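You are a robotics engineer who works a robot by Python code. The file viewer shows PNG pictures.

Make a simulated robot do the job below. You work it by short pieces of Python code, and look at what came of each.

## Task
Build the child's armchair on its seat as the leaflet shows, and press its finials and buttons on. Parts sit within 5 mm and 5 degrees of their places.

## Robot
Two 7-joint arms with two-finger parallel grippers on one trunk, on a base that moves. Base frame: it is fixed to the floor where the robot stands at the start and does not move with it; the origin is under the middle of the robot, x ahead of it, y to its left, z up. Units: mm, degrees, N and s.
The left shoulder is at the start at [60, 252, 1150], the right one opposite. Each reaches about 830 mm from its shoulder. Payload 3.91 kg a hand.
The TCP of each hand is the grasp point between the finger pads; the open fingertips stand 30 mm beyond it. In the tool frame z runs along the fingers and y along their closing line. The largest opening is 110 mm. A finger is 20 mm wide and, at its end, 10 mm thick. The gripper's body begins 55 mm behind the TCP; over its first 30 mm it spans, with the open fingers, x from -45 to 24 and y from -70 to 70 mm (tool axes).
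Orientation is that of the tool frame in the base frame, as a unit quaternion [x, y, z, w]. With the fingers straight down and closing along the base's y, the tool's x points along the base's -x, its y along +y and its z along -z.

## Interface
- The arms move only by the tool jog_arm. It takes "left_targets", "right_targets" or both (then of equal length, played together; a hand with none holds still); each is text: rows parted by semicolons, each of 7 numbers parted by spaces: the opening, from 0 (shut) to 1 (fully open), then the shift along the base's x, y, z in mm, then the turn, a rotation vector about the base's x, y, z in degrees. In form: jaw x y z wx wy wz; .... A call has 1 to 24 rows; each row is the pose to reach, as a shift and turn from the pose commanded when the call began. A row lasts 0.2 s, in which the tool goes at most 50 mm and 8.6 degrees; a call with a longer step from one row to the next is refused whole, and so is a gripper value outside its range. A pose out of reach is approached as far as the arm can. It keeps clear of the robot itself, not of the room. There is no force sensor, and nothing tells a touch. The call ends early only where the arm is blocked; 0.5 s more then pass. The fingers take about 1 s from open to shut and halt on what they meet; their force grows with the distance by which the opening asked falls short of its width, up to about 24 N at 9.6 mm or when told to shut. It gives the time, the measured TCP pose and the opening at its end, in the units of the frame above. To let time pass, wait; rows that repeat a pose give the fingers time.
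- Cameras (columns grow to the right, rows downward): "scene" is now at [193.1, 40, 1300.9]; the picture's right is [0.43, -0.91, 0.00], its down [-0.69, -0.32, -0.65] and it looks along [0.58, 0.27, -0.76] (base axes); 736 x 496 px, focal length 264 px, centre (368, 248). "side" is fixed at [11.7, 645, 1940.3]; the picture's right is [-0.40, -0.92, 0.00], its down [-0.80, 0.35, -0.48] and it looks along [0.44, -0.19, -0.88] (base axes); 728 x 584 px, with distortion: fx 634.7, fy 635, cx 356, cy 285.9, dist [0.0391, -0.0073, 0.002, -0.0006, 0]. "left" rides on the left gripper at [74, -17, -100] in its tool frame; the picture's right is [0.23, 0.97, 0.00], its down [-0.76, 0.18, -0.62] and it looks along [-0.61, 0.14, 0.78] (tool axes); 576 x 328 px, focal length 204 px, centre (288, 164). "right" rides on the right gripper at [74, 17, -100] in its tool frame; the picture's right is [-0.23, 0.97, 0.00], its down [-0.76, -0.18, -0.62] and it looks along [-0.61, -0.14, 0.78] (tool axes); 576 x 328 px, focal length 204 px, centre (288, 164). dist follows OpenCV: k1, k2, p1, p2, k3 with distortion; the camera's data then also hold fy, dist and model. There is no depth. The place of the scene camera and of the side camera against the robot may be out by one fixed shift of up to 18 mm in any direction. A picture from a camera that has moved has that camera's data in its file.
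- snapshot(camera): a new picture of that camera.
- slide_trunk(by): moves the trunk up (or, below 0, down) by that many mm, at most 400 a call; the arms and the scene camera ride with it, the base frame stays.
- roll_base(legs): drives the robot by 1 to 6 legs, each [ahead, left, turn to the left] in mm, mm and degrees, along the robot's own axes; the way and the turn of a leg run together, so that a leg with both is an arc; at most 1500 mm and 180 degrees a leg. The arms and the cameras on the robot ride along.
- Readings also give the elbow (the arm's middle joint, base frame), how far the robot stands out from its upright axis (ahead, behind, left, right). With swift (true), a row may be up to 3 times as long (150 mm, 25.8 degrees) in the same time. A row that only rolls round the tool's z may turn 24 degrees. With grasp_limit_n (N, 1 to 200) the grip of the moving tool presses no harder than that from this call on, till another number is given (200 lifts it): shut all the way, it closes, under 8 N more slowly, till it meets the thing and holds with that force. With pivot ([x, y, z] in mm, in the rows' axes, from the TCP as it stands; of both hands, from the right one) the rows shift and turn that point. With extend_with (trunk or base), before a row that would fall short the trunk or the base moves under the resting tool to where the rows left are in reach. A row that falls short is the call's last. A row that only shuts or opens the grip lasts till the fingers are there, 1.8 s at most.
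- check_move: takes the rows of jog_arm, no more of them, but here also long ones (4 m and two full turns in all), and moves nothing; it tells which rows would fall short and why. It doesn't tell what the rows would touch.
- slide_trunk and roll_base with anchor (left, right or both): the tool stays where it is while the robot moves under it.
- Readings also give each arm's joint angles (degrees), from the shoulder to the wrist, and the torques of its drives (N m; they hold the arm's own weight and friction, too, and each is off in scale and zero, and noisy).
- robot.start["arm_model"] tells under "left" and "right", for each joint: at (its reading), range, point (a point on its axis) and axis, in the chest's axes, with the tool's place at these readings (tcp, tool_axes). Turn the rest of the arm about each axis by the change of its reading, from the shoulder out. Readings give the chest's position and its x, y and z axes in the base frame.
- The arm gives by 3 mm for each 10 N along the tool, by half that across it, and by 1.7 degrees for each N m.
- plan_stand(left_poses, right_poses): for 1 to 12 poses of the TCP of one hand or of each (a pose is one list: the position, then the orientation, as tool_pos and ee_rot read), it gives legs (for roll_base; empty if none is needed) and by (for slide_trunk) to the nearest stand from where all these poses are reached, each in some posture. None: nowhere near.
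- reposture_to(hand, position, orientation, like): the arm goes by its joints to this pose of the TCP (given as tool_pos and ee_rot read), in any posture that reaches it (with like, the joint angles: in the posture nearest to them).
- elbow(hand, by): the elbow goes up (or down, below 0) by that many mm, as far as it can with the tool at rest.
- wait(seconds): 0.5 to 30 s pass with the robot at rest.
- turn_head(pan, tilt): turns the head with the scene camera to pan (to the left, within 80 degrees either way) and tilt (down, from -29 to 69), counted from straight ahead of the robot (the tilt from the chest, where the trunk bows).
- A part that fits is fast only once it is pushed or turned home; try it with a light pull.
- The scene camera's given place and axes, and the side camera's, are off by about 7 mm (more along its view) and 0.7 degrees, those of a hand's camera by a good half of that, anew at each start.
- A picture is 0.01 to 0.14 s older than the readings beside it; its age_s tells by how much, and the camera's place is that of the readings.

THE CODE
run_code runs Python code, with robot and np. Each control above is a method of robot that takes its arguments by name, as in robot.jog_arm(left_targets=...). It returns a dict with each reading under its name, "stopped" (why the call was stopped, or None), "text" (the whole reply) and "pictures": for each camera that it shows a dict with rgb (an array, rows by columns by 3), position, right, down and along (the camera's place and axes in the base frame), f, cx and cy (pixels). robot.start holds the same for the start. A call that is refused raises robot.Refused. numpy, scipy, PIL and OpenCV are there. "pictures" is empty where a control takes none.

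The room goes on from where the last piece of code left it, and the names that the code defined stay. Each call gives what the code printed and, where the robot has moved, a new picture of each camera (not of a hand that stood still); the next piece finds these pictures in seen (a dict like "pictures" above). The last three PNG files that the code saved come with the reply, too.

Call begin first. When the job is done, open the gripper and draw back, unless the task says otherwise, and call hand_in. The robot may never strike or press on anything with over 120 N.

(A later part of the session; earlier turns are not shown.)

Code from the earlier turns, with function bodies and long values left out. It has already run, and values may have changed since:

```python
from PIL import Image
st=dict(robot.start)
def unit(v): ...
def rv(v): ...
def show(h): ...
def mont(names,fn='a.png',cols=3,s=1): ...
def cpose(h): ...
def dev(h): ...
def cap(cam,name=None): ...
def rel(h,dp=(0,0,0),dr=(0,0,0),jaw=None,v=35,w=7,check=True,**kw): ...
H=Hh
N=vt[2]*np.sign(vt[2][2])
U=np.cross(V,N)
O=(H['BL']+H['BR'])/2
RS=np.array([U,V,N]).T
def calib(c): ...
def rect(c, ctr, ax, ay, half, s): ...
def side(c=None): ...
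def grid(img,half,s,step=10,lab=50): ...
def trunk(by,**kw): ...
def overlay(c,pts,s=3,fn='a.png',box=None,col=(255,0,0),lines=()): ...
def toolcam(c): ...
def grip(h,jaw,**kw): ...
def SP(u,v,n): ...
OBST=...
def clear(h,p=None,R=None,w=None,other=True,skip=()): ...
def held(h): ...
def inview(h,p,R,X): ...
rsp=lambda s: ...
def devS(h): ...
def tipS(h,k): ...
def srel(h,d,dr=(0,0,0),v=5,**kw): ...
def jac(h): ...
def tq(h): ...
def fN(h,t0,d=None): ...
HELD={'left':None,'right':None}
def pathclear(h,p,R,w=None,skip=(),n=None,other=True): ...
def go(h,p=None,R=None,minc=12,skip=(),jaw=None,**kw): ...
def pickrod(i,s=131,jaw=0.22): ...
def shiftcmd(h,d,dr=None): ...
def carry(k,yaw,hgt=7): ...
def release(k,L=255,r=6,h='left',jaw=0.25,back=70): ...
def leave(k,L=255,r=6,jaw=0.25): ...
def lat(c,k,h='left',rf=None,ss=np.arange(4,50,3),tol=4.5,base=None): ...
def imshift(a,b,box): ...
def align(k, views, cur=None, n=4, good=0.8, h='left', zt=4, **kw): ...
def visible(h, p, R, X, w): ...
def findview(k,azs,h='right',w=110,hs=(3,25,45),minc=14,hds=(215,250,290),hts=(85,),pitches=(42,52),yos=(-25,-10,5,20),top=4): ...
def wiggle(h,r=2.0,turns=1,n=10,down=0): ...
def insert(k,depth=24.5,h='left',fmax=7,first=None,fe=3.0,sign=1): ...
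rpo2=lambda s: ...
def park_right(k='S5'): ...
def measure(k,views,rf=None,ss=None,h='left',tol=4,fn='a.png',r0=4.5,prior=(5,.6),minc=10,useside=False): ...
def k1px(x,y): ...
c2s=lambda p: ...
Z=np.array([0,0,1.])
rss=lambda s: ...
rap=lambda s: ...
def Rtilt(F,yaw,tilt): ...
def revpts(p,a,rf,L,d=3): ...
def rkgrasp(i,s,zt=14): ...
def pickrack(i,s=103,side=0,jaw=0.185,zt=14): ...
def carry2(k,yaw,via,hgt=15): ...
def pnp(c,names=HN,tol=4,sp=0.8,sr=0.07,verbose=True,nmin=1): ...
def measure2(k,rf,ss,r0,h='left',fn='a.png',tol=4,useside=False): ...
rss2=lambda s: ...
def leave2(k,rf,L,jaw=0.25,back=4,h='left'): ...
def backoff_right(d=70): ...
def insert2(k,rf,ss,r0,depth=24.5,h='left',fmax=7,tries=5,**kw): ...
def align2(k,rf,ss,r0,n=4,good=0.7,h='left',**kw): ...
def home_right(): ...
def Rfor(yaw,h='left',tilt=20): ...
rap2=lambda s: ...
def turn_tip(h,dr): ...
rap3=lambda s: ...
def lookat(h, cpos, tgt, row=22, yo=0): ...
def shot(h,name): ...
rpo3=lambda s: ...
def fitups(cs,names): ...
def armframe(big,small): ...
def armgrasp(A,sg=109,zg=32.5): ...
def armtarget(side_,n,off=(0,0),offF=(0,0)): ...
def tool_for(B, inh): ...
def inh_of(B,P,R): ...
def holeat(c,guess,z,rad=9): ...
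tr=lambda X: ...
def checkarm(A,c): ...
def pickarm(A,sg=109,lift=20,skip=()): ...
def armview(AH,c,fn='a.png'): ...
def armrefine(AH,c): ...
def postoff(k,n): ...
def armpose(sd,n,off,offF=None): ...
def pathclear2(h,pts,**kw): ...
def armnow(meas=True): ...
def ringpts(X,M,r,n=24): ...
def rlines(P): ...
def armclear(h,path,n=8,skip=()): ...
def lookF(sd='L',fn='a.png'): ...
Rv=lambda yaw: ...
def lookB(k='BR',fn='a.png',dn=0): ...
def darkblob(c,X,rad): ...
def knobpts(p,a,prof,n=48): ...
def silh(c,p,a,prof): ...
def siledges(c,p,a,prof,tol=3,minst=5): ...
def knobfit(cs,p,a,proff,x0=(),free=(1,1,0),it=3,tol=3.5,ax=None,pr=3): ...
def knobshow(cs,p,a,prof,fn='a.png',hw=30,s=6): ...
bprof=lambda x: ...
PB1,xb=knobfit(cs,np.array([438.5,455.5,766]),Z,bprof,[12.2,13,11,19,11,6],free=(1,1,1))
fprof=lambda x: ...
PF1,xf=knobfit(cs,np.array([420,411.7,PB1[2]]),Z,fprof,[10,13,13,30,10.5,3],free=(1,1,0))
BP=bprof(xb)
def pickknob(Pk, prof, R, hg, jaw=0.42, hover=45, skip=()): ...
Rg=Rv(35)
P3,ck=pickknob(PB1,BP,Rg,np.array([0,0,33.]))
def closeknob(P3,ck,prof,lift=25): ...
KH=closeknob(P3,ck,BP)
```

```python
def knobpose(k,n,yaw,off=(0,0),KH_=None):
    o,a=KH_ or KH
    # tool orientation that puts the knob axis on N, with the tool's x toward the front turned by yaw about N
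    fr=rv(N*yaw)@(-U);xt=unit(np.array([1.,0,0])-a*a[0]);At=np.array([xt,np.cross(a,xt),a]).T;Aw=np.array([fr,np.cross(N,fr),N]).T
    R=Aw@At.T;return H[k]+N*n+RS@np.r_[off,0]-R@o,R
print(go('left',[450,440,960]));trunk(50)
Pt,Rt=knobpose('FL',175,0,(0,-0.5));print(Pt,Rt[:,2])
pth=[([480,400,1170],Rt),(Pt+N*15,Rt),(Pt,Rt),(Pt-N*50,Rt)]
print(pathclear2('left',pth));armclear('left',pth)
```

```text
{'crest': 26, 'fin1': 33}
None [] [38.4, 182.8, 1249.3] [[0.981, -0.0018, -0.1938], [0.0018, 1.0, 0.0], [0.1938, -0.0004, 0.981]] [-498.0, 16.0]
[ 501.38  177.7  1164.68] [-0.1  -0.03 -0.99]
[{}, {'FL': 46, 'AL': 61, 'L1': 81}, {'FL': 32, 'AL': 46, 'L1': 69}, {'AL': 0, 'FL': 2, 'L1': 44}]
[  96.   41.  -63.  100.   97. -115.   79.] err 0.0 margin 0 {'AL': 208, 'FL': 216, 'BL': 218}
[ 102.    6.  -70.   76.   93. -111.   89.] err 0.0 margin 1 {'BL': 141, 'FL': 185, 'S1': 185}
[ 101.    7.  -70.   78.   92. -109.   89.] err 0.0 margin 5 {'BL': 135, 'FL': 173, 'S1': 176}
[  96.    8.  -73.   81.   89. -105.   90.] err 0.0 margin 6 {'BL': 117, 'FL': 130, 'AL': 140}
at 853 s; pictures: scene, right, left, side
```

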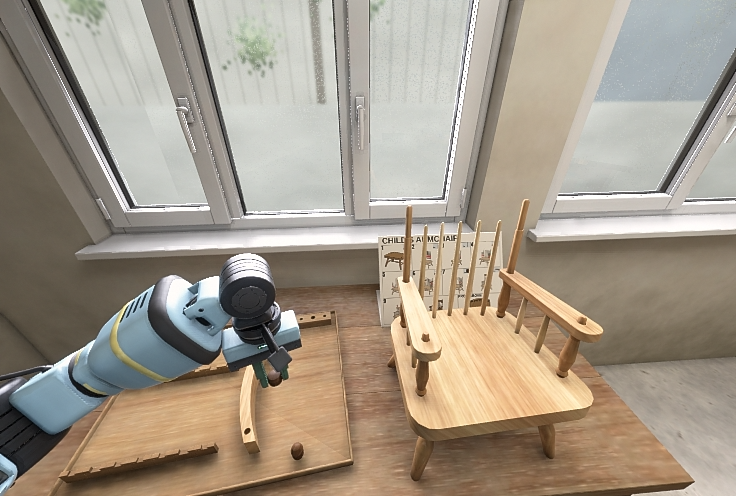

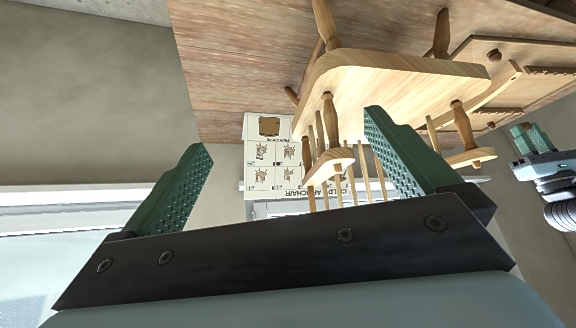

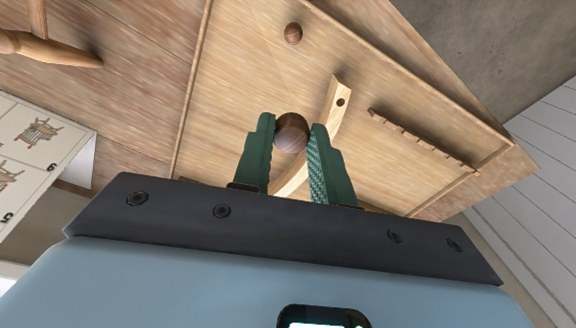

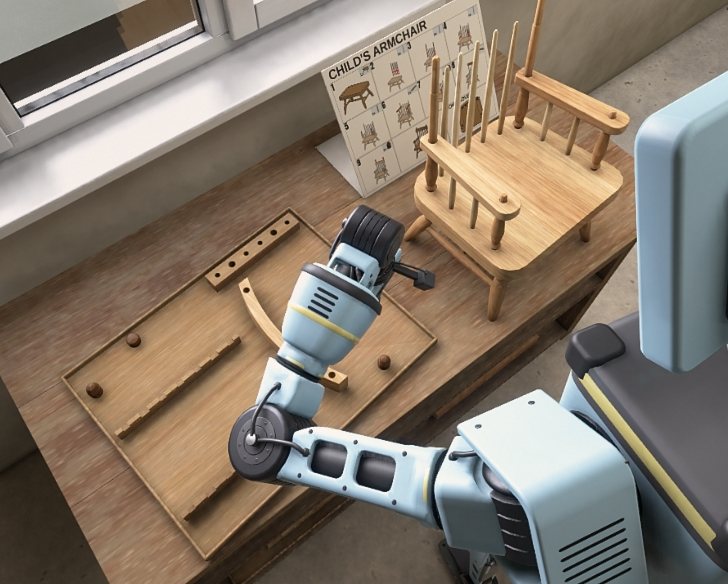

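```python
for p_,R_ in pth[:3]: print(go('left',p_,R_))
show('left');print(devS('left'))
cl=calib(cap('left','k_FL'));tip=H['FL']+N*144
_=overlay(cl,[tip,H['FL']+N*128],6,'a.png',(230,60,350,180))
for cp in [(-260,-15,110),(-280,0,110),(-230,-30,120),(-300,20,110)]:
    for yo in(-5,5,15):
        p2,R2=lookat('right',SP(*cp),H['FL']+N*140,25,yo)
        print(cp,yo,clear('right',p2,R2),inview('right',p2,R2,tip).tolist())
```

```text
{}
{'FL': 46, 'AL': 61, 'L1': 81}
{'FL': 32, 'AL': 46, 'L1': 69}
left p [ 500.3  175.  1163.9] z [-0.11 -0.04 -0.99] x [-0.95 -0.3   0.11] w 24.6 q [109.7, 8.8, -83.7, 77.2, 103.2, -99.3, 88.1] el [387.2, 452.9, 1299.7]
(array([-1.74, -2.27, -0.97]), array([-0.16,  0.34,  0.45]))
(-260, -15, 110) -5 {'AL': 7, 'FL': 34, 'left': 34, 'AR': 55} [328.0, 114.0]
(-260, -15, 110) 5 {'AL': 29, 'left': 47, 'FL': 55, 'AR': 56} [292.0, 122.0]
(-260, -15, 110) 15 {'AL': 19, 'left': 24, 'FL': 37, 'L1': 47} [257.0, 130.0]
(-280, 0, 110) -5 {'AL': 9, 'FL': 32, 'left': 34, 'AR': 65} [328.0, 114.0]
(-280, 0, 110) 5 {'AL': 30, 'left': 46, 'FL': 53, 'L1': 64} [292.0, 122.0]
(-280, 0, 110) 15 {'AL': 20, 'left': 23, 'FL': 36, 'L1': 52} [257.0, 130.0]
(-230, -30, 120) -5 {'AL': 11, 'left': 30, 'FL': 35, 'AR': 37} [328.0, 114.0]
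(-230, -30, 120) 5 {'AL': 26, 'AR': 36, 'FR': 48, 'left': 48} [291.0, 122.0]
(-230, -30, 120) 15 {'AL': 17, 'left': 25, 'FL': 38, 'AR': 38} [256.0, 130.0]
(-300, 20, 110) -5 {'AL': 10, 'FL': 31, 'left': 35, 'seat': 80} [328.0, 114.0]
(-300, 20, 110) 5 {'AL': 30, 'left': 45, 'FL': 52, 'L1': 71} [292.0, 122.0]
(-300, 20, 110) 15 {'AL': 21, 'left': 22, 'FL': 36, 'L1': 57} [257.0, 130.0]
at 857 s; pictures: scene, left, side, a.png
```

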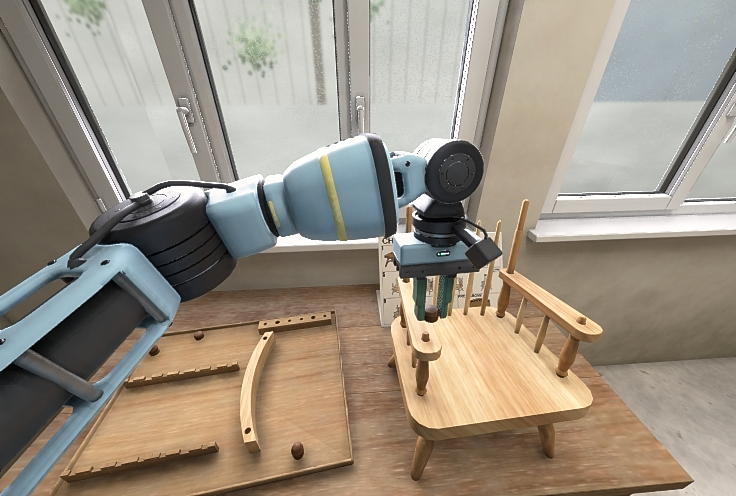

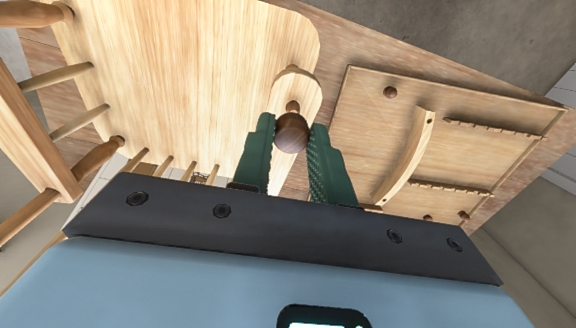

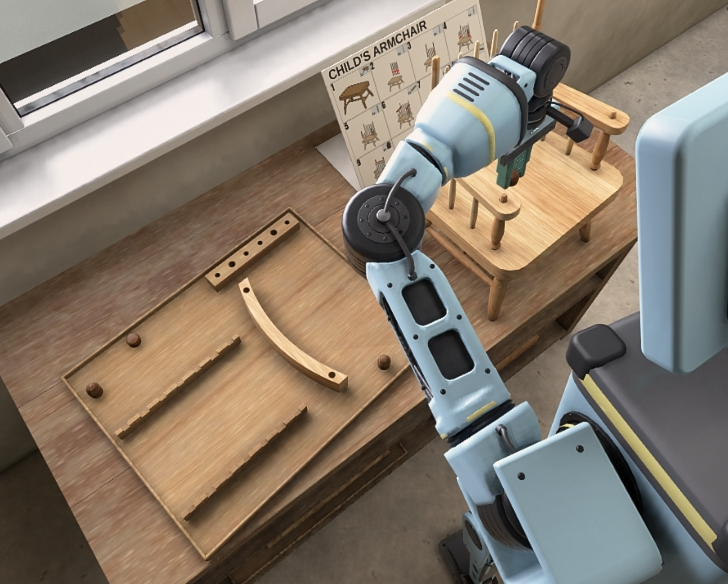

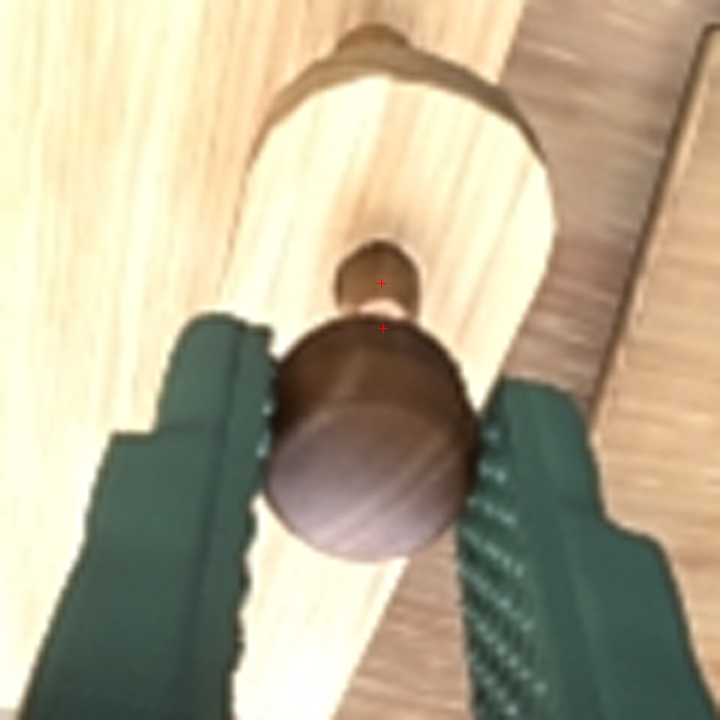

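```python
p2,R2=lookat('right',SP(-290,-10,112),H['FL']+N*140,25,5)
path=[(p2-R2[:,2]*100,R2),(p2,R2)]
print(pathclear2('right',path));armclear('right',path)
for p_,R_ in path: go('right',p_,R_,minc=20)
def knobnow():
    cl=calib(cap('left'));return cl['P']+cl['R']@KH[0],cl['R']@KH[1]
def lookK(k,n0,cams=('right','scene','side'),fn='a.png',hh=30):
    Pk,a=knobnow();print('knob',(Pk-H[k])@RS,'axis',np.degrees(a@RS)[:2],'dev',devS('left')[0]);ims=[]
    for nm in cams:
        cc=calib(cap(nm)) if nm in('left','right') else side() if nm=='side' else cap('scene')
        X=H[k]+N*n0;vw=X-cc['position'];L=unit(np.cross(vw,N));print(nm,'L',(L@RS)[:2]);ims.append(grid(rect(cc,X,L,-N,(26,hh),10),(26,hh),10,5,10))
    mont(ims,fn,3);return Pk
Pk,a=knobnow();e=(H['FL']+RS@[-.2,-.6,149]-Pk)@RS;print(e);srel('left',e,-devS('left')[1],v=6)
Pk=lookK('FL',145)
```

```text
[{'AR': 37, 'FR': 53}, {'AL': 37, 'left': 51, 'leftheld': 60}]
[ 38.  42. -11. 121.  98. -69. -31.] err 0.0 margin 22 {'AR': 130, 'FR': 143, 'seat': 183}
[ 42.  31. -24. 118.  83. -64. -28.] err 0.0 margin 23 {'AR': 75, 'FR': 94, 'seat': 128}
[  2.11   2.75 -24.88]
knob [  1.98   1.18 150.41] axis [0.32 0.22] dev [ 0.17 -1.6  -0.3 ]
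right L [ 0.8 -0.6]
scene L [-0.34 -0.94]
side L [-0.83 -0.56]
at 861 s; pictures: scene, right, left, side, a.png
```

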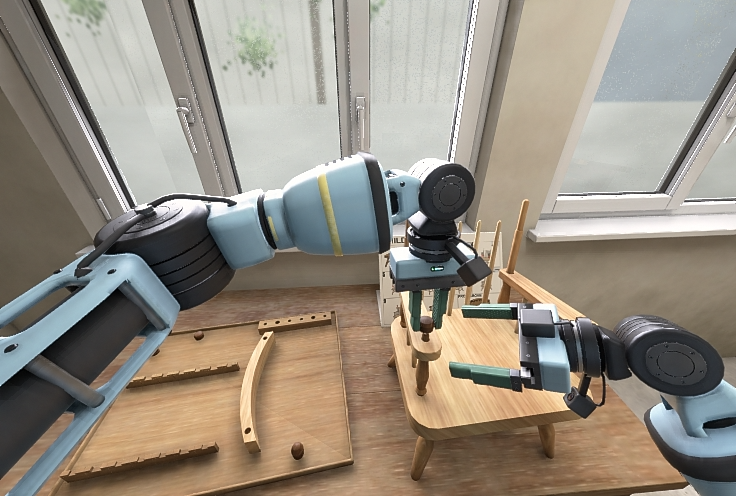

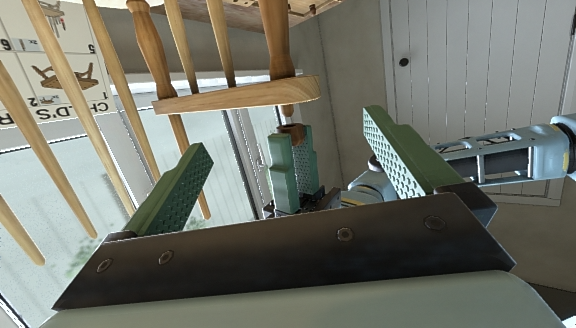

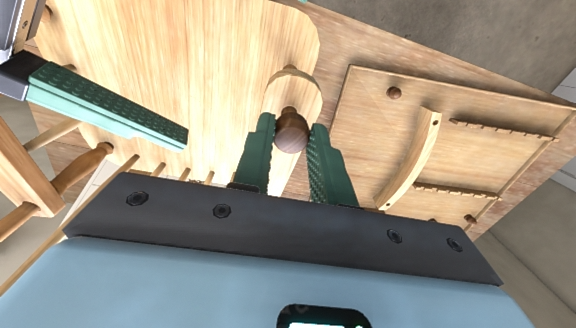

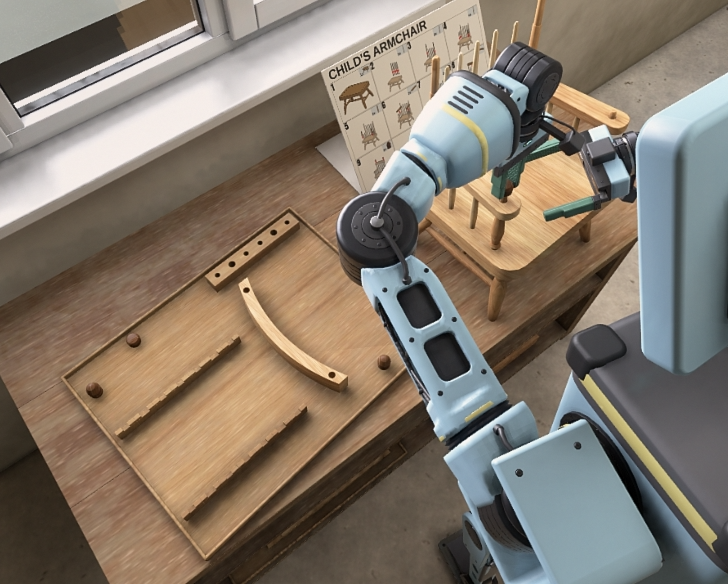

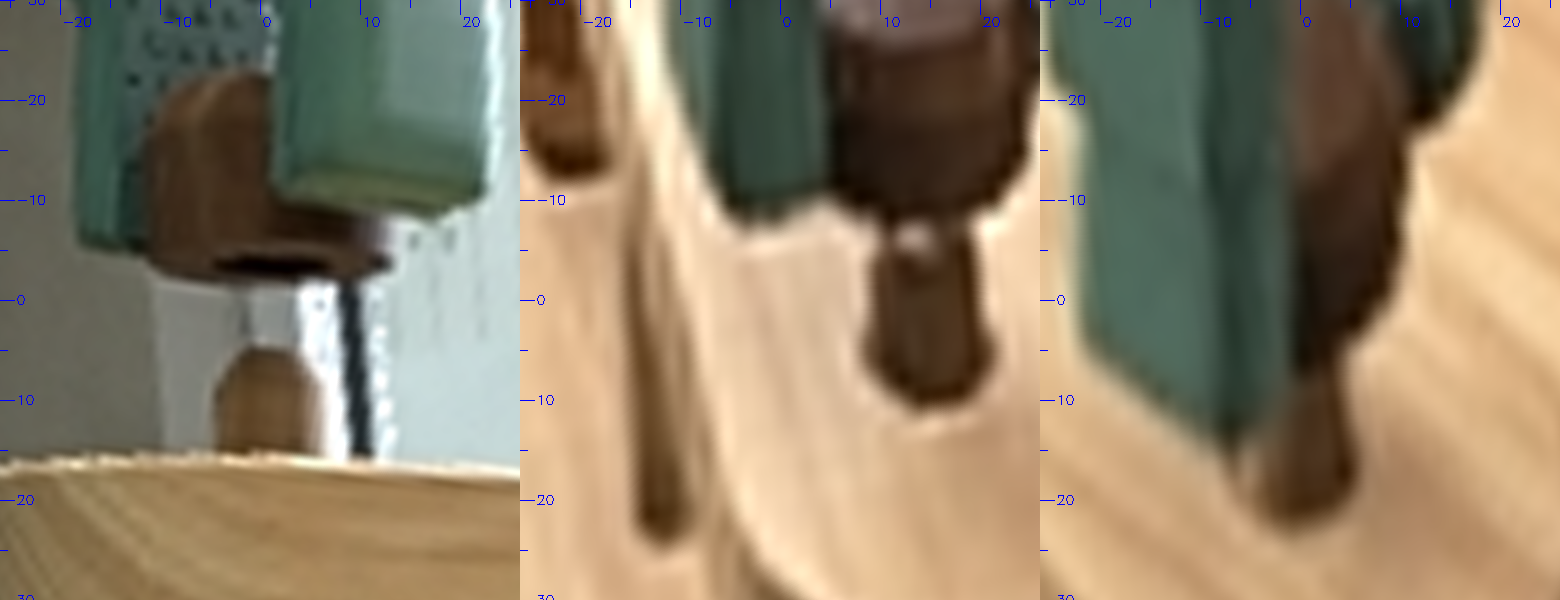

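```python
srel('left',[-1.4,-1.1,-6],v=4);t0=tq('left')
Pk=lookK('FL',140)
cl=calib(cap('left'));Pk,a=knobnow();M=RS;X=Pk-a*((Pk-H['FL'])@N-128)
_=overlay(cl,[],12,'b.png',(260,85,320,135),lines=rlines(ringpts(X,RS,6.5)))
```

```text
knob [ -0.2    0.61 145.15] axis [0.3  0.26] dev [ 0.31 -0.36  0.04]
right L [ 0.8 -0.6]
scene L [-0.34 -0.94]
side L [-0.83 -0.56]
at 862 s; pictures: scene, left, side, a.png, b.png
```

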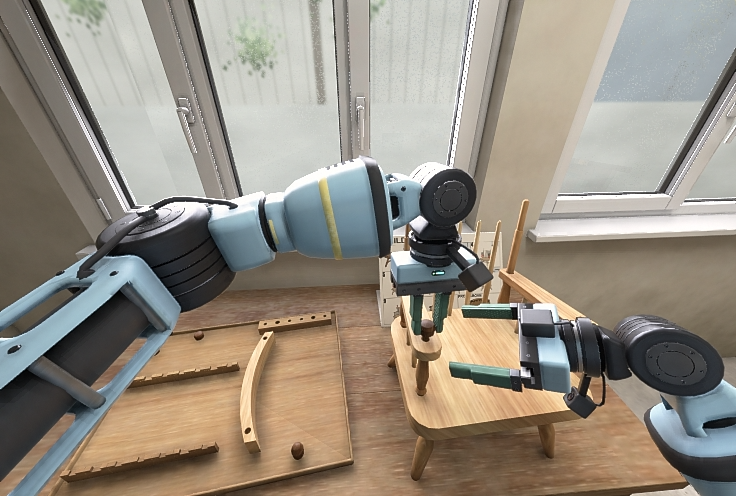

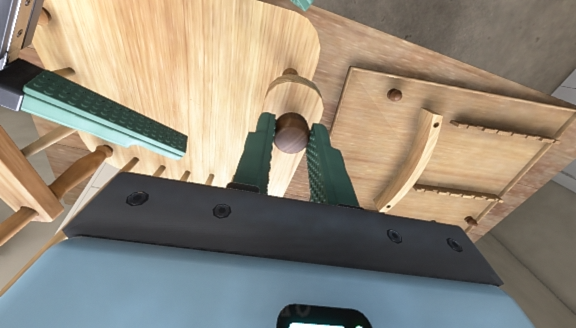

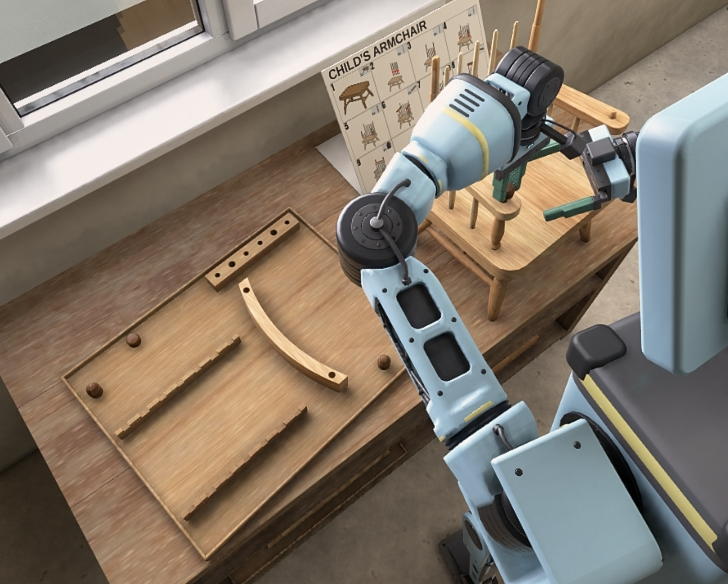

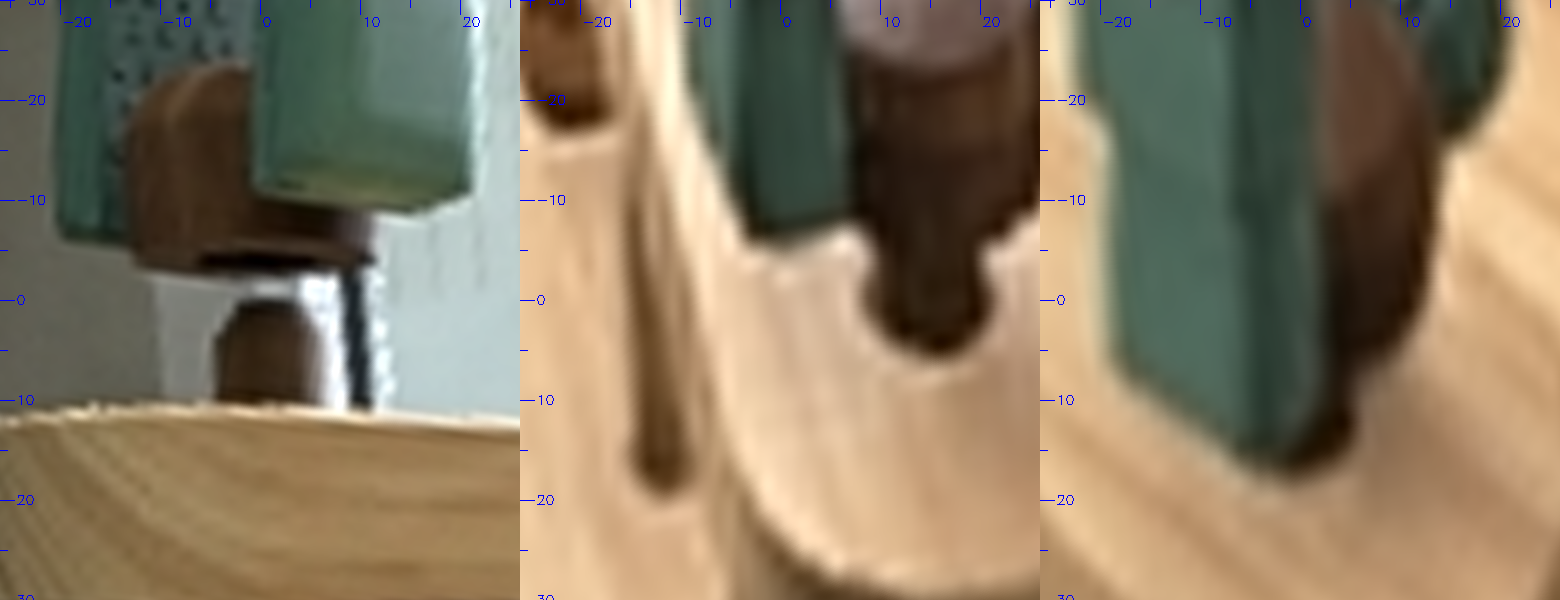

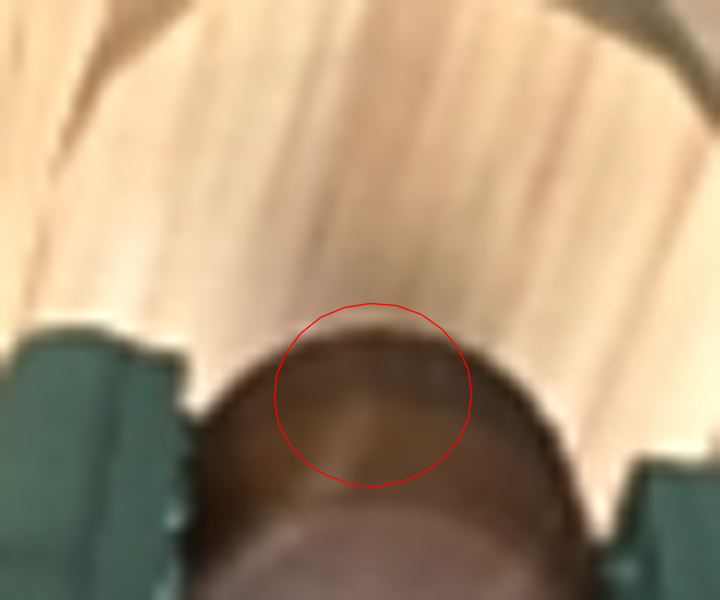

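```python
srel('left',[1.6,0.5,-3],v=3);print(fN('left',t0),devS('left')[0])
Pk=lookK('FL',138)
```

```text
0.0594323113233309 [-0.53 -1.03  1.31]
knob [  1.66   0.27 142.44] axis [0.33 0.14] dev [-0.53 -1.03  1.31]
right L [ 0.8 -0.6]
scene L [-0.34 -0.94]
side L [-0.83 -0.56]
at 863 s; pictures: scene, side, a.png
```

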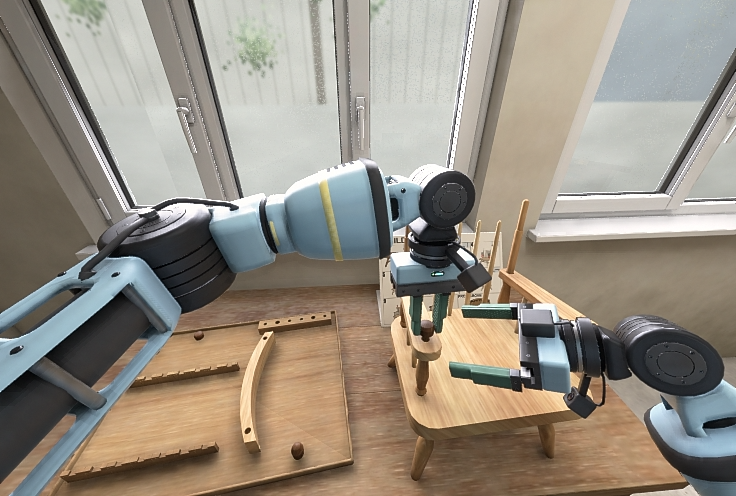

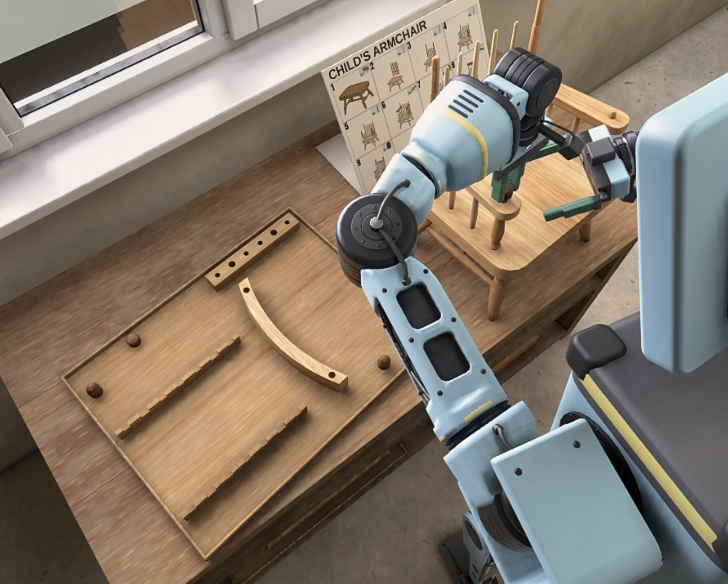

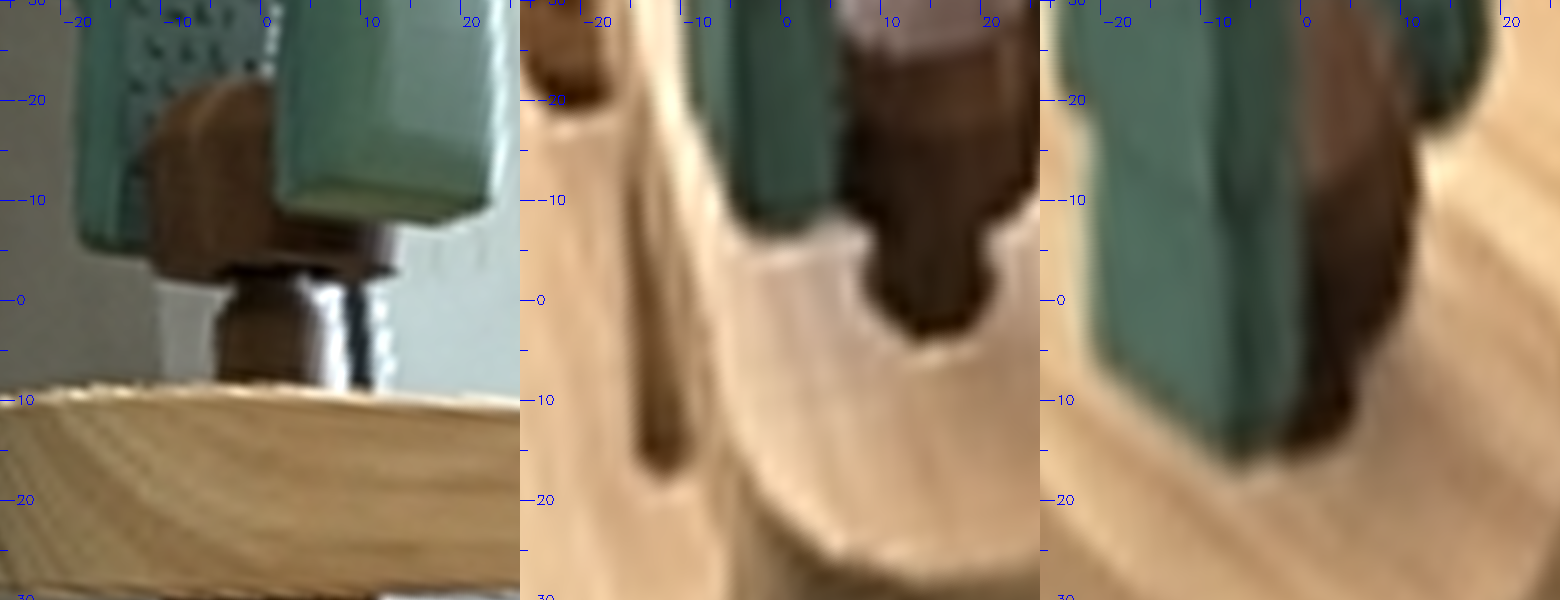

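```python
def inhand(prof):
    c=toolcam(cap('left'));o,a=KH
    o2,_=knobfit([c],o,a,lambda x:prof,free=(0,1,1),ax=np.array([unit(np.cross([0,1,0],a)),[0,1,0],a]).T,tol=4);return (o2-o)@a
def pressK(k,prof,steps,fmax=30):
    for d in steps:
        srel('left',[0,0,-d],v=2.5);f=fN('left',t0);Pk,a=knobnow();print('n %.1f f %.1f'%((Pk-H[k])@N,f),'slip %.1f'%inhand(prof),'dev',devS('left')[0],'w',st['left_width'])
        if f>fmax: break
pressK('FL',BP,[3,3,3,3,3],22)
Pk=lookK('FL',135)
```

```text
knob n [44] mad px 0.20 x [ 0.03 -0.19]
n 139.0 f -0.5 slip -0.2 dev [ 0.03 -1.22  1.45] w 24.6
  knob n [44] mad px 0.20 x [-0.01 -0.2 ]
n 135.6 f -0.9 slip -0.2 dev [-1.06 -0.12  0.01] w 24.6
  knob n [43] mad px 0.11 x [-0.   -0.14]
n 133.4 f 0.4 slip -0.1 dev [-1.28  0.76  0.68] w 24.6
  knob n [43] mad px 0.10 x [ 0.01 -0.18]
n 129.7 f -0.1 slip -0.2 dev [ 0.53 -0.76  1.05] w 24.6
  knob n [43] mad px 0.11 x [ 0.03 -0.17]
n 128.9 f 2.4 slip -0.2 dev [-1.55 -0.4   2.83] w 24.6
knob [  0.59   0.48 128.87] axis [0.29 0.15] dev [-1.55 -0.4   2.83]
right L [ 0.8 -0.6]
scene L [-0.34 -0.94]
side L [-0.83 -0.56]
at 866 s; pictures: scene, left, side, a.png
```

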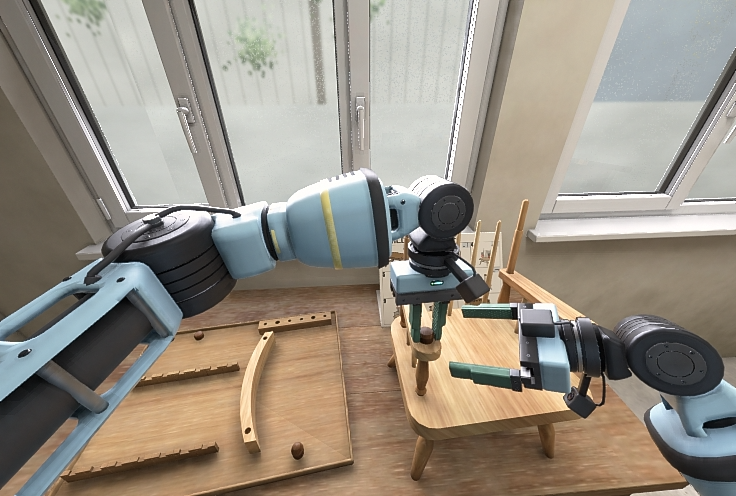

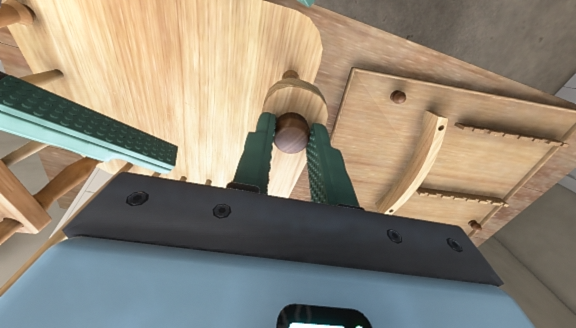

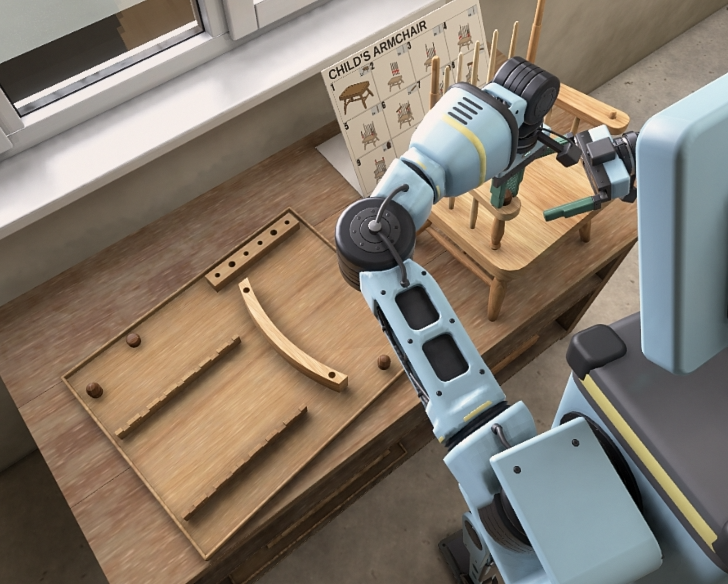

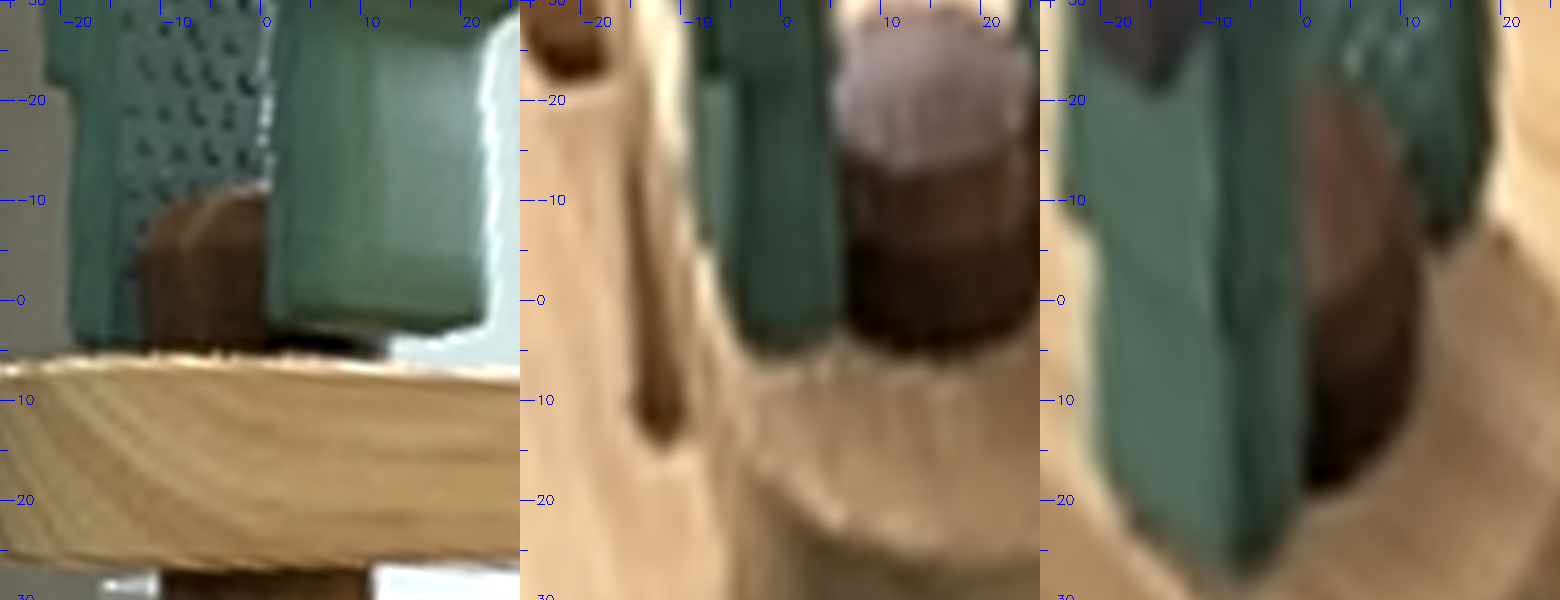

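```python
pressK('FL',BP,[2,2,2,2,2,2],27)
Pk=lookK('FL',135)
```

```text
knob n [44] mad px 0.19 x [ 0.09 -0.23]
n 128.5 f 10.4 slip -0.2 dev [-0.78 -1.24  4.1 ] w 24.2
  knob n [43] mad px 0.10 x [ 0.02 -0.11]
n 128.5 f 15.3 slip -0.1 dev [-1.29 -1.18  6.05] w 24.2
  knob n [45] mad px 0.11 x [0.05 0.36]
n 128.4 f 19.3 slip 0.4 dev [-1.86 -1.23  8.39] w 24.8
  knob n [43] mad px 0.10 x [0.06 1.56]
n 127.5 f 21.7 slip 1.6 dev [-0.81 -2.15  9.7 ] w 24.0
  knob n [44] mad px 0.11 x [0.02 2.61]
n 125.3 f 23.0 slip 2.6 dev [-0.34 -1.07  9.33] w 24.0
  knob n [44] mad px 0.11 x [-0.01  3.61]
n 124.1 f 24.5 slip 3.6 dev [-0.84 -0.58 10.58] w 24.0
knob [  1.17   0.9  124.07] axis [-0.07  0.21] dev [-0.84 -0.58 10.58]
right L [ 0.79 -0.61]
scene L [-0.34 -0.94]
side L [-0.83 -0.56]
at 869 s; pictures: scene, left, side, a.png
```

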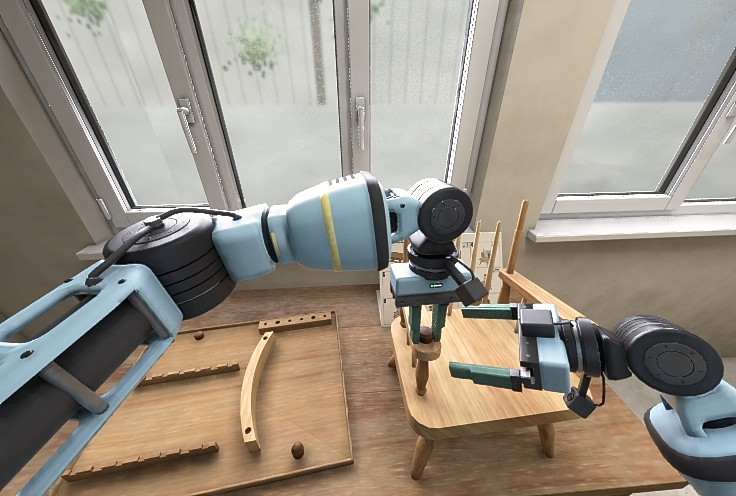

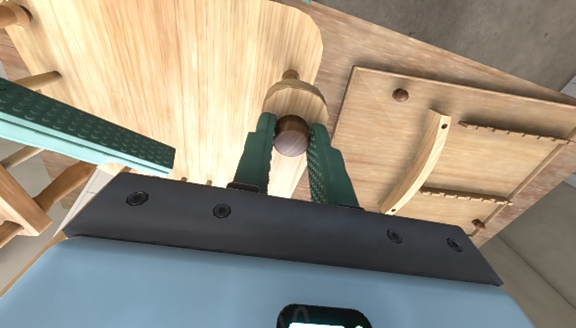

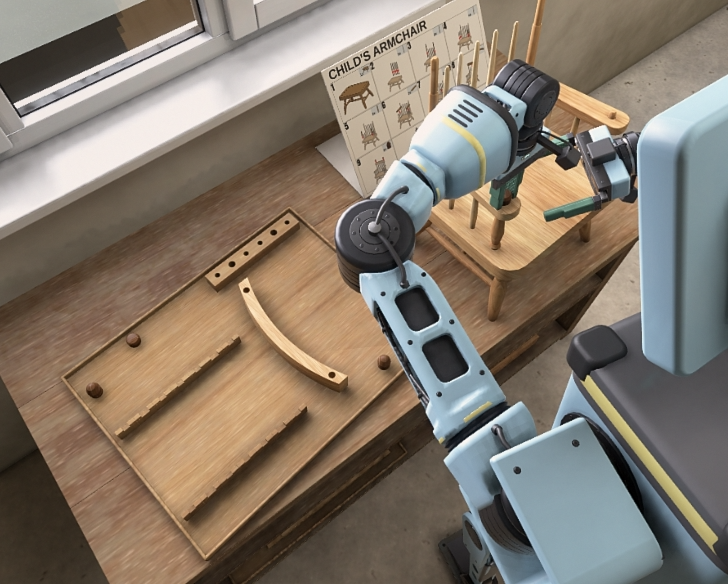

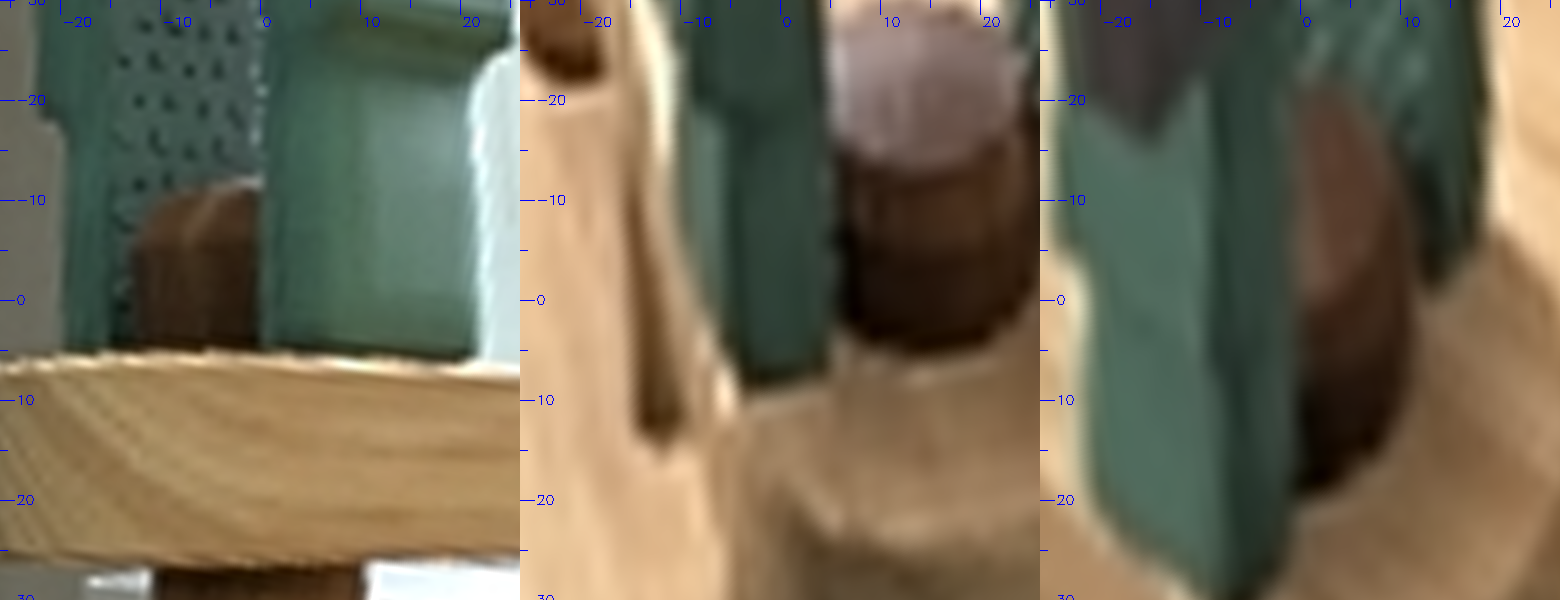

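```python
srel('left',[0,0,7],v=3);print(fN('left',t0),inhand(BP));grip('left',0.4);HELD['left']=None
srel('left',[0,0,45],v=10)
OBST['bL']=knobpts(H['FL']+N*127,N,BP,12)
p2,R2=lookat('right',SP(-270,20,131),H['FL']+N*135,22,5);print(pathclear('right',p2,R2));print(go('right',p2,R2,minc=10))
c=calib(cap('right','btnL'));print((c['position']-O)@RS)
X=H['FL']+N*130;L=unit(np.cross(X-c['position'],N));Image.fromarray(grid(rect(c,X,L,-N,(40,30),14),(40,30),14,5,10)).save('a.png')
```

```text
knob n [42] mad px 0.10 x [0.01 3.63]
3.6503064242789582 3.6253629299747883
width 44.1 None []
{'AL': 22, 'left': 24, 'bL': 35}
{'AL': 22, 'left': 24, 'bL': 35}
[-271.05   21.15  133.23]
at 873 s; pictures: scene, right, left, side, a.png
```

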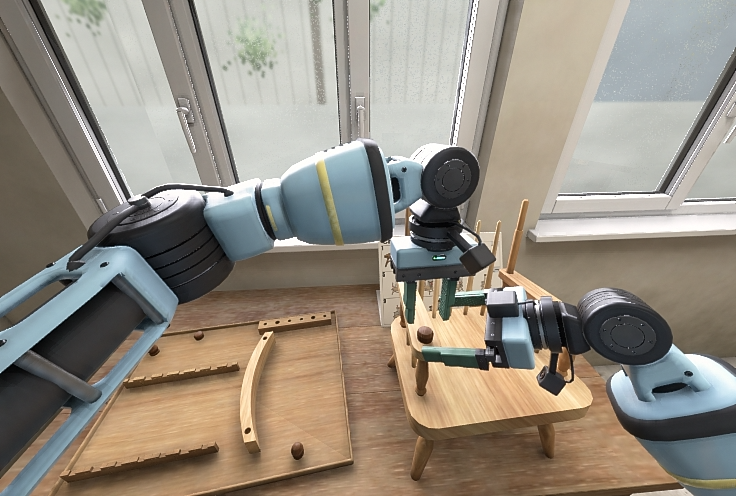

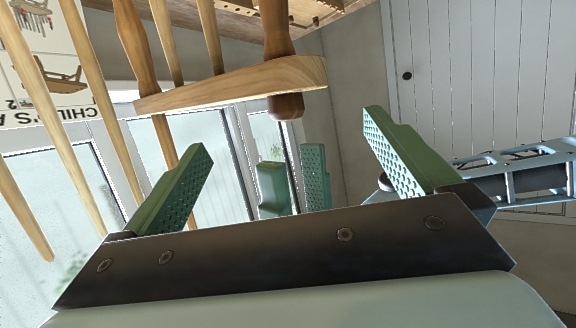

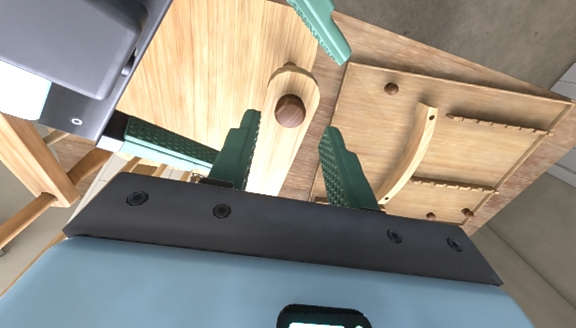

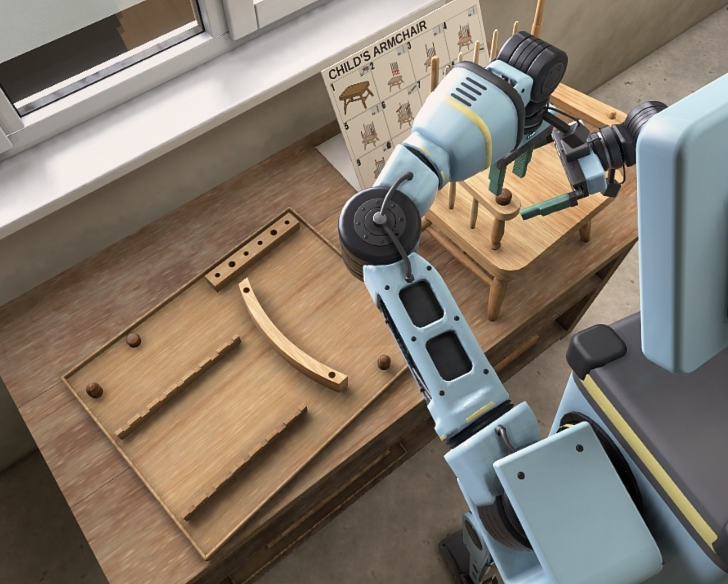

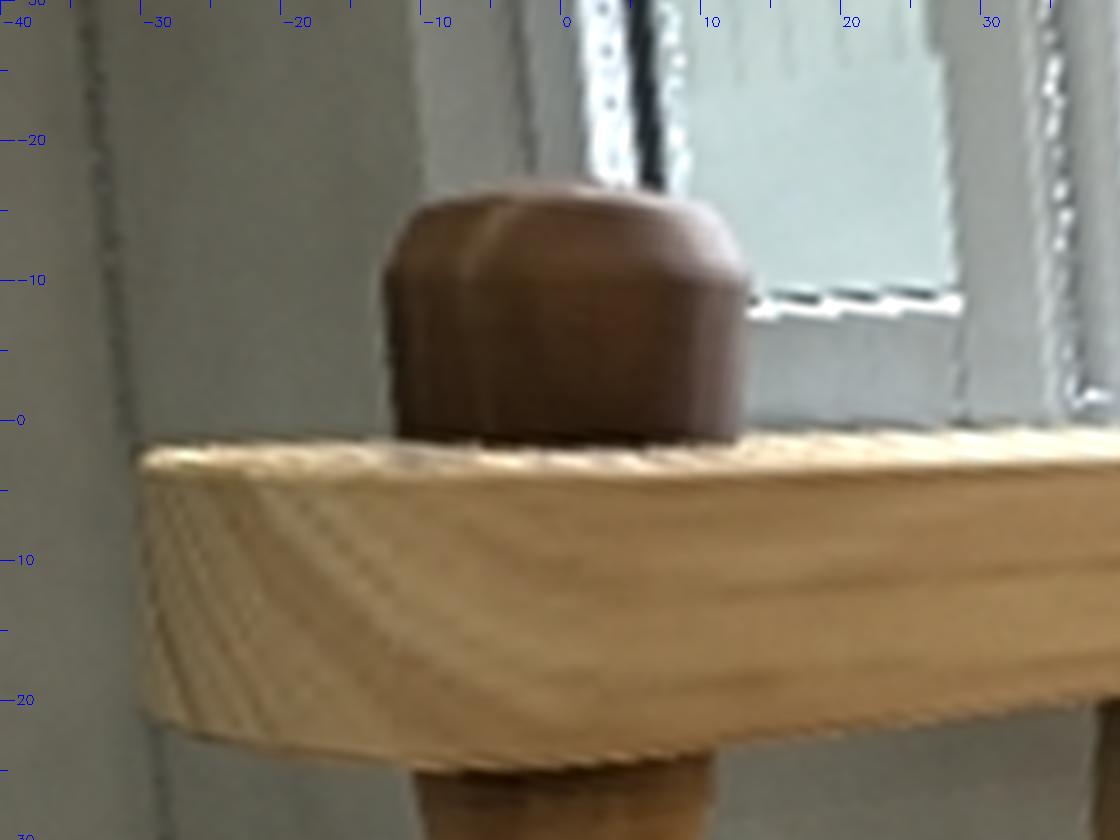

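```python
Pr,Rr=cpose('right');p2,R2=lookat('right',SP(-285,0,130),H['FL']+N*135,22,5);print(go('right',p2,R2,minc=10))
def snapK(k,n0=130,half=(32,36),s=8):
    c=CR;c2=dict(c);c2['rgb']=cap('right')['rgb'];X=H[k]+N*n0;L=unit(np.cross(X-c['position'],N));return grid(rect(c2,X,L,-N,half,s),half,s,5,10)
Pk,a=knobnow();e=(H['FL']+RS@[1,0.4,128.5]-Pk)@RS;print(e,pathclear('left',cpose('left')[0]+RS@e,cpose('left')[1],skip=('bL','AL','FL')))
srel('left',e+[0,0,8],v=8);Pk,a=knobnow();e=(H['FL']+RS@[1,0.4,129]-Pk)@RS;print(e);srel('left',e,v=4)
CR=calib(cap('right'));t0=tq('left')
grip('left',0,grasp_limit_n=5);ims=[snapK('FL')];print(fN('left',t0),inhand(BP))
srel('left',[0,0,3.5],v=2);ims.append(snapK('FL'));print(fN('left',t0),inhand(BP),devS('left')[0])
mont(ims,cols=3)
```

```text
{'AL': 33, 'left': 34, 'bL': 48}
[ -0.17  -0.5  -40.21] {'right': 27, 'L1': 48}
[ 0.57  1.74 -6.58]
width 24.7 None []
  knob n [46] mad px 0.20 x [ 0.17 -0.55]
0.08734633236939515 -0.5520984847586368
  knob n [45] mad px 0.19 x [ 0.14 -0.54]
-1.1905548765736256 -0.5417194029488044 [-0.15 -1.31 -0.09]
at 879 s; pictures: scene, right, left, side, a.png
```

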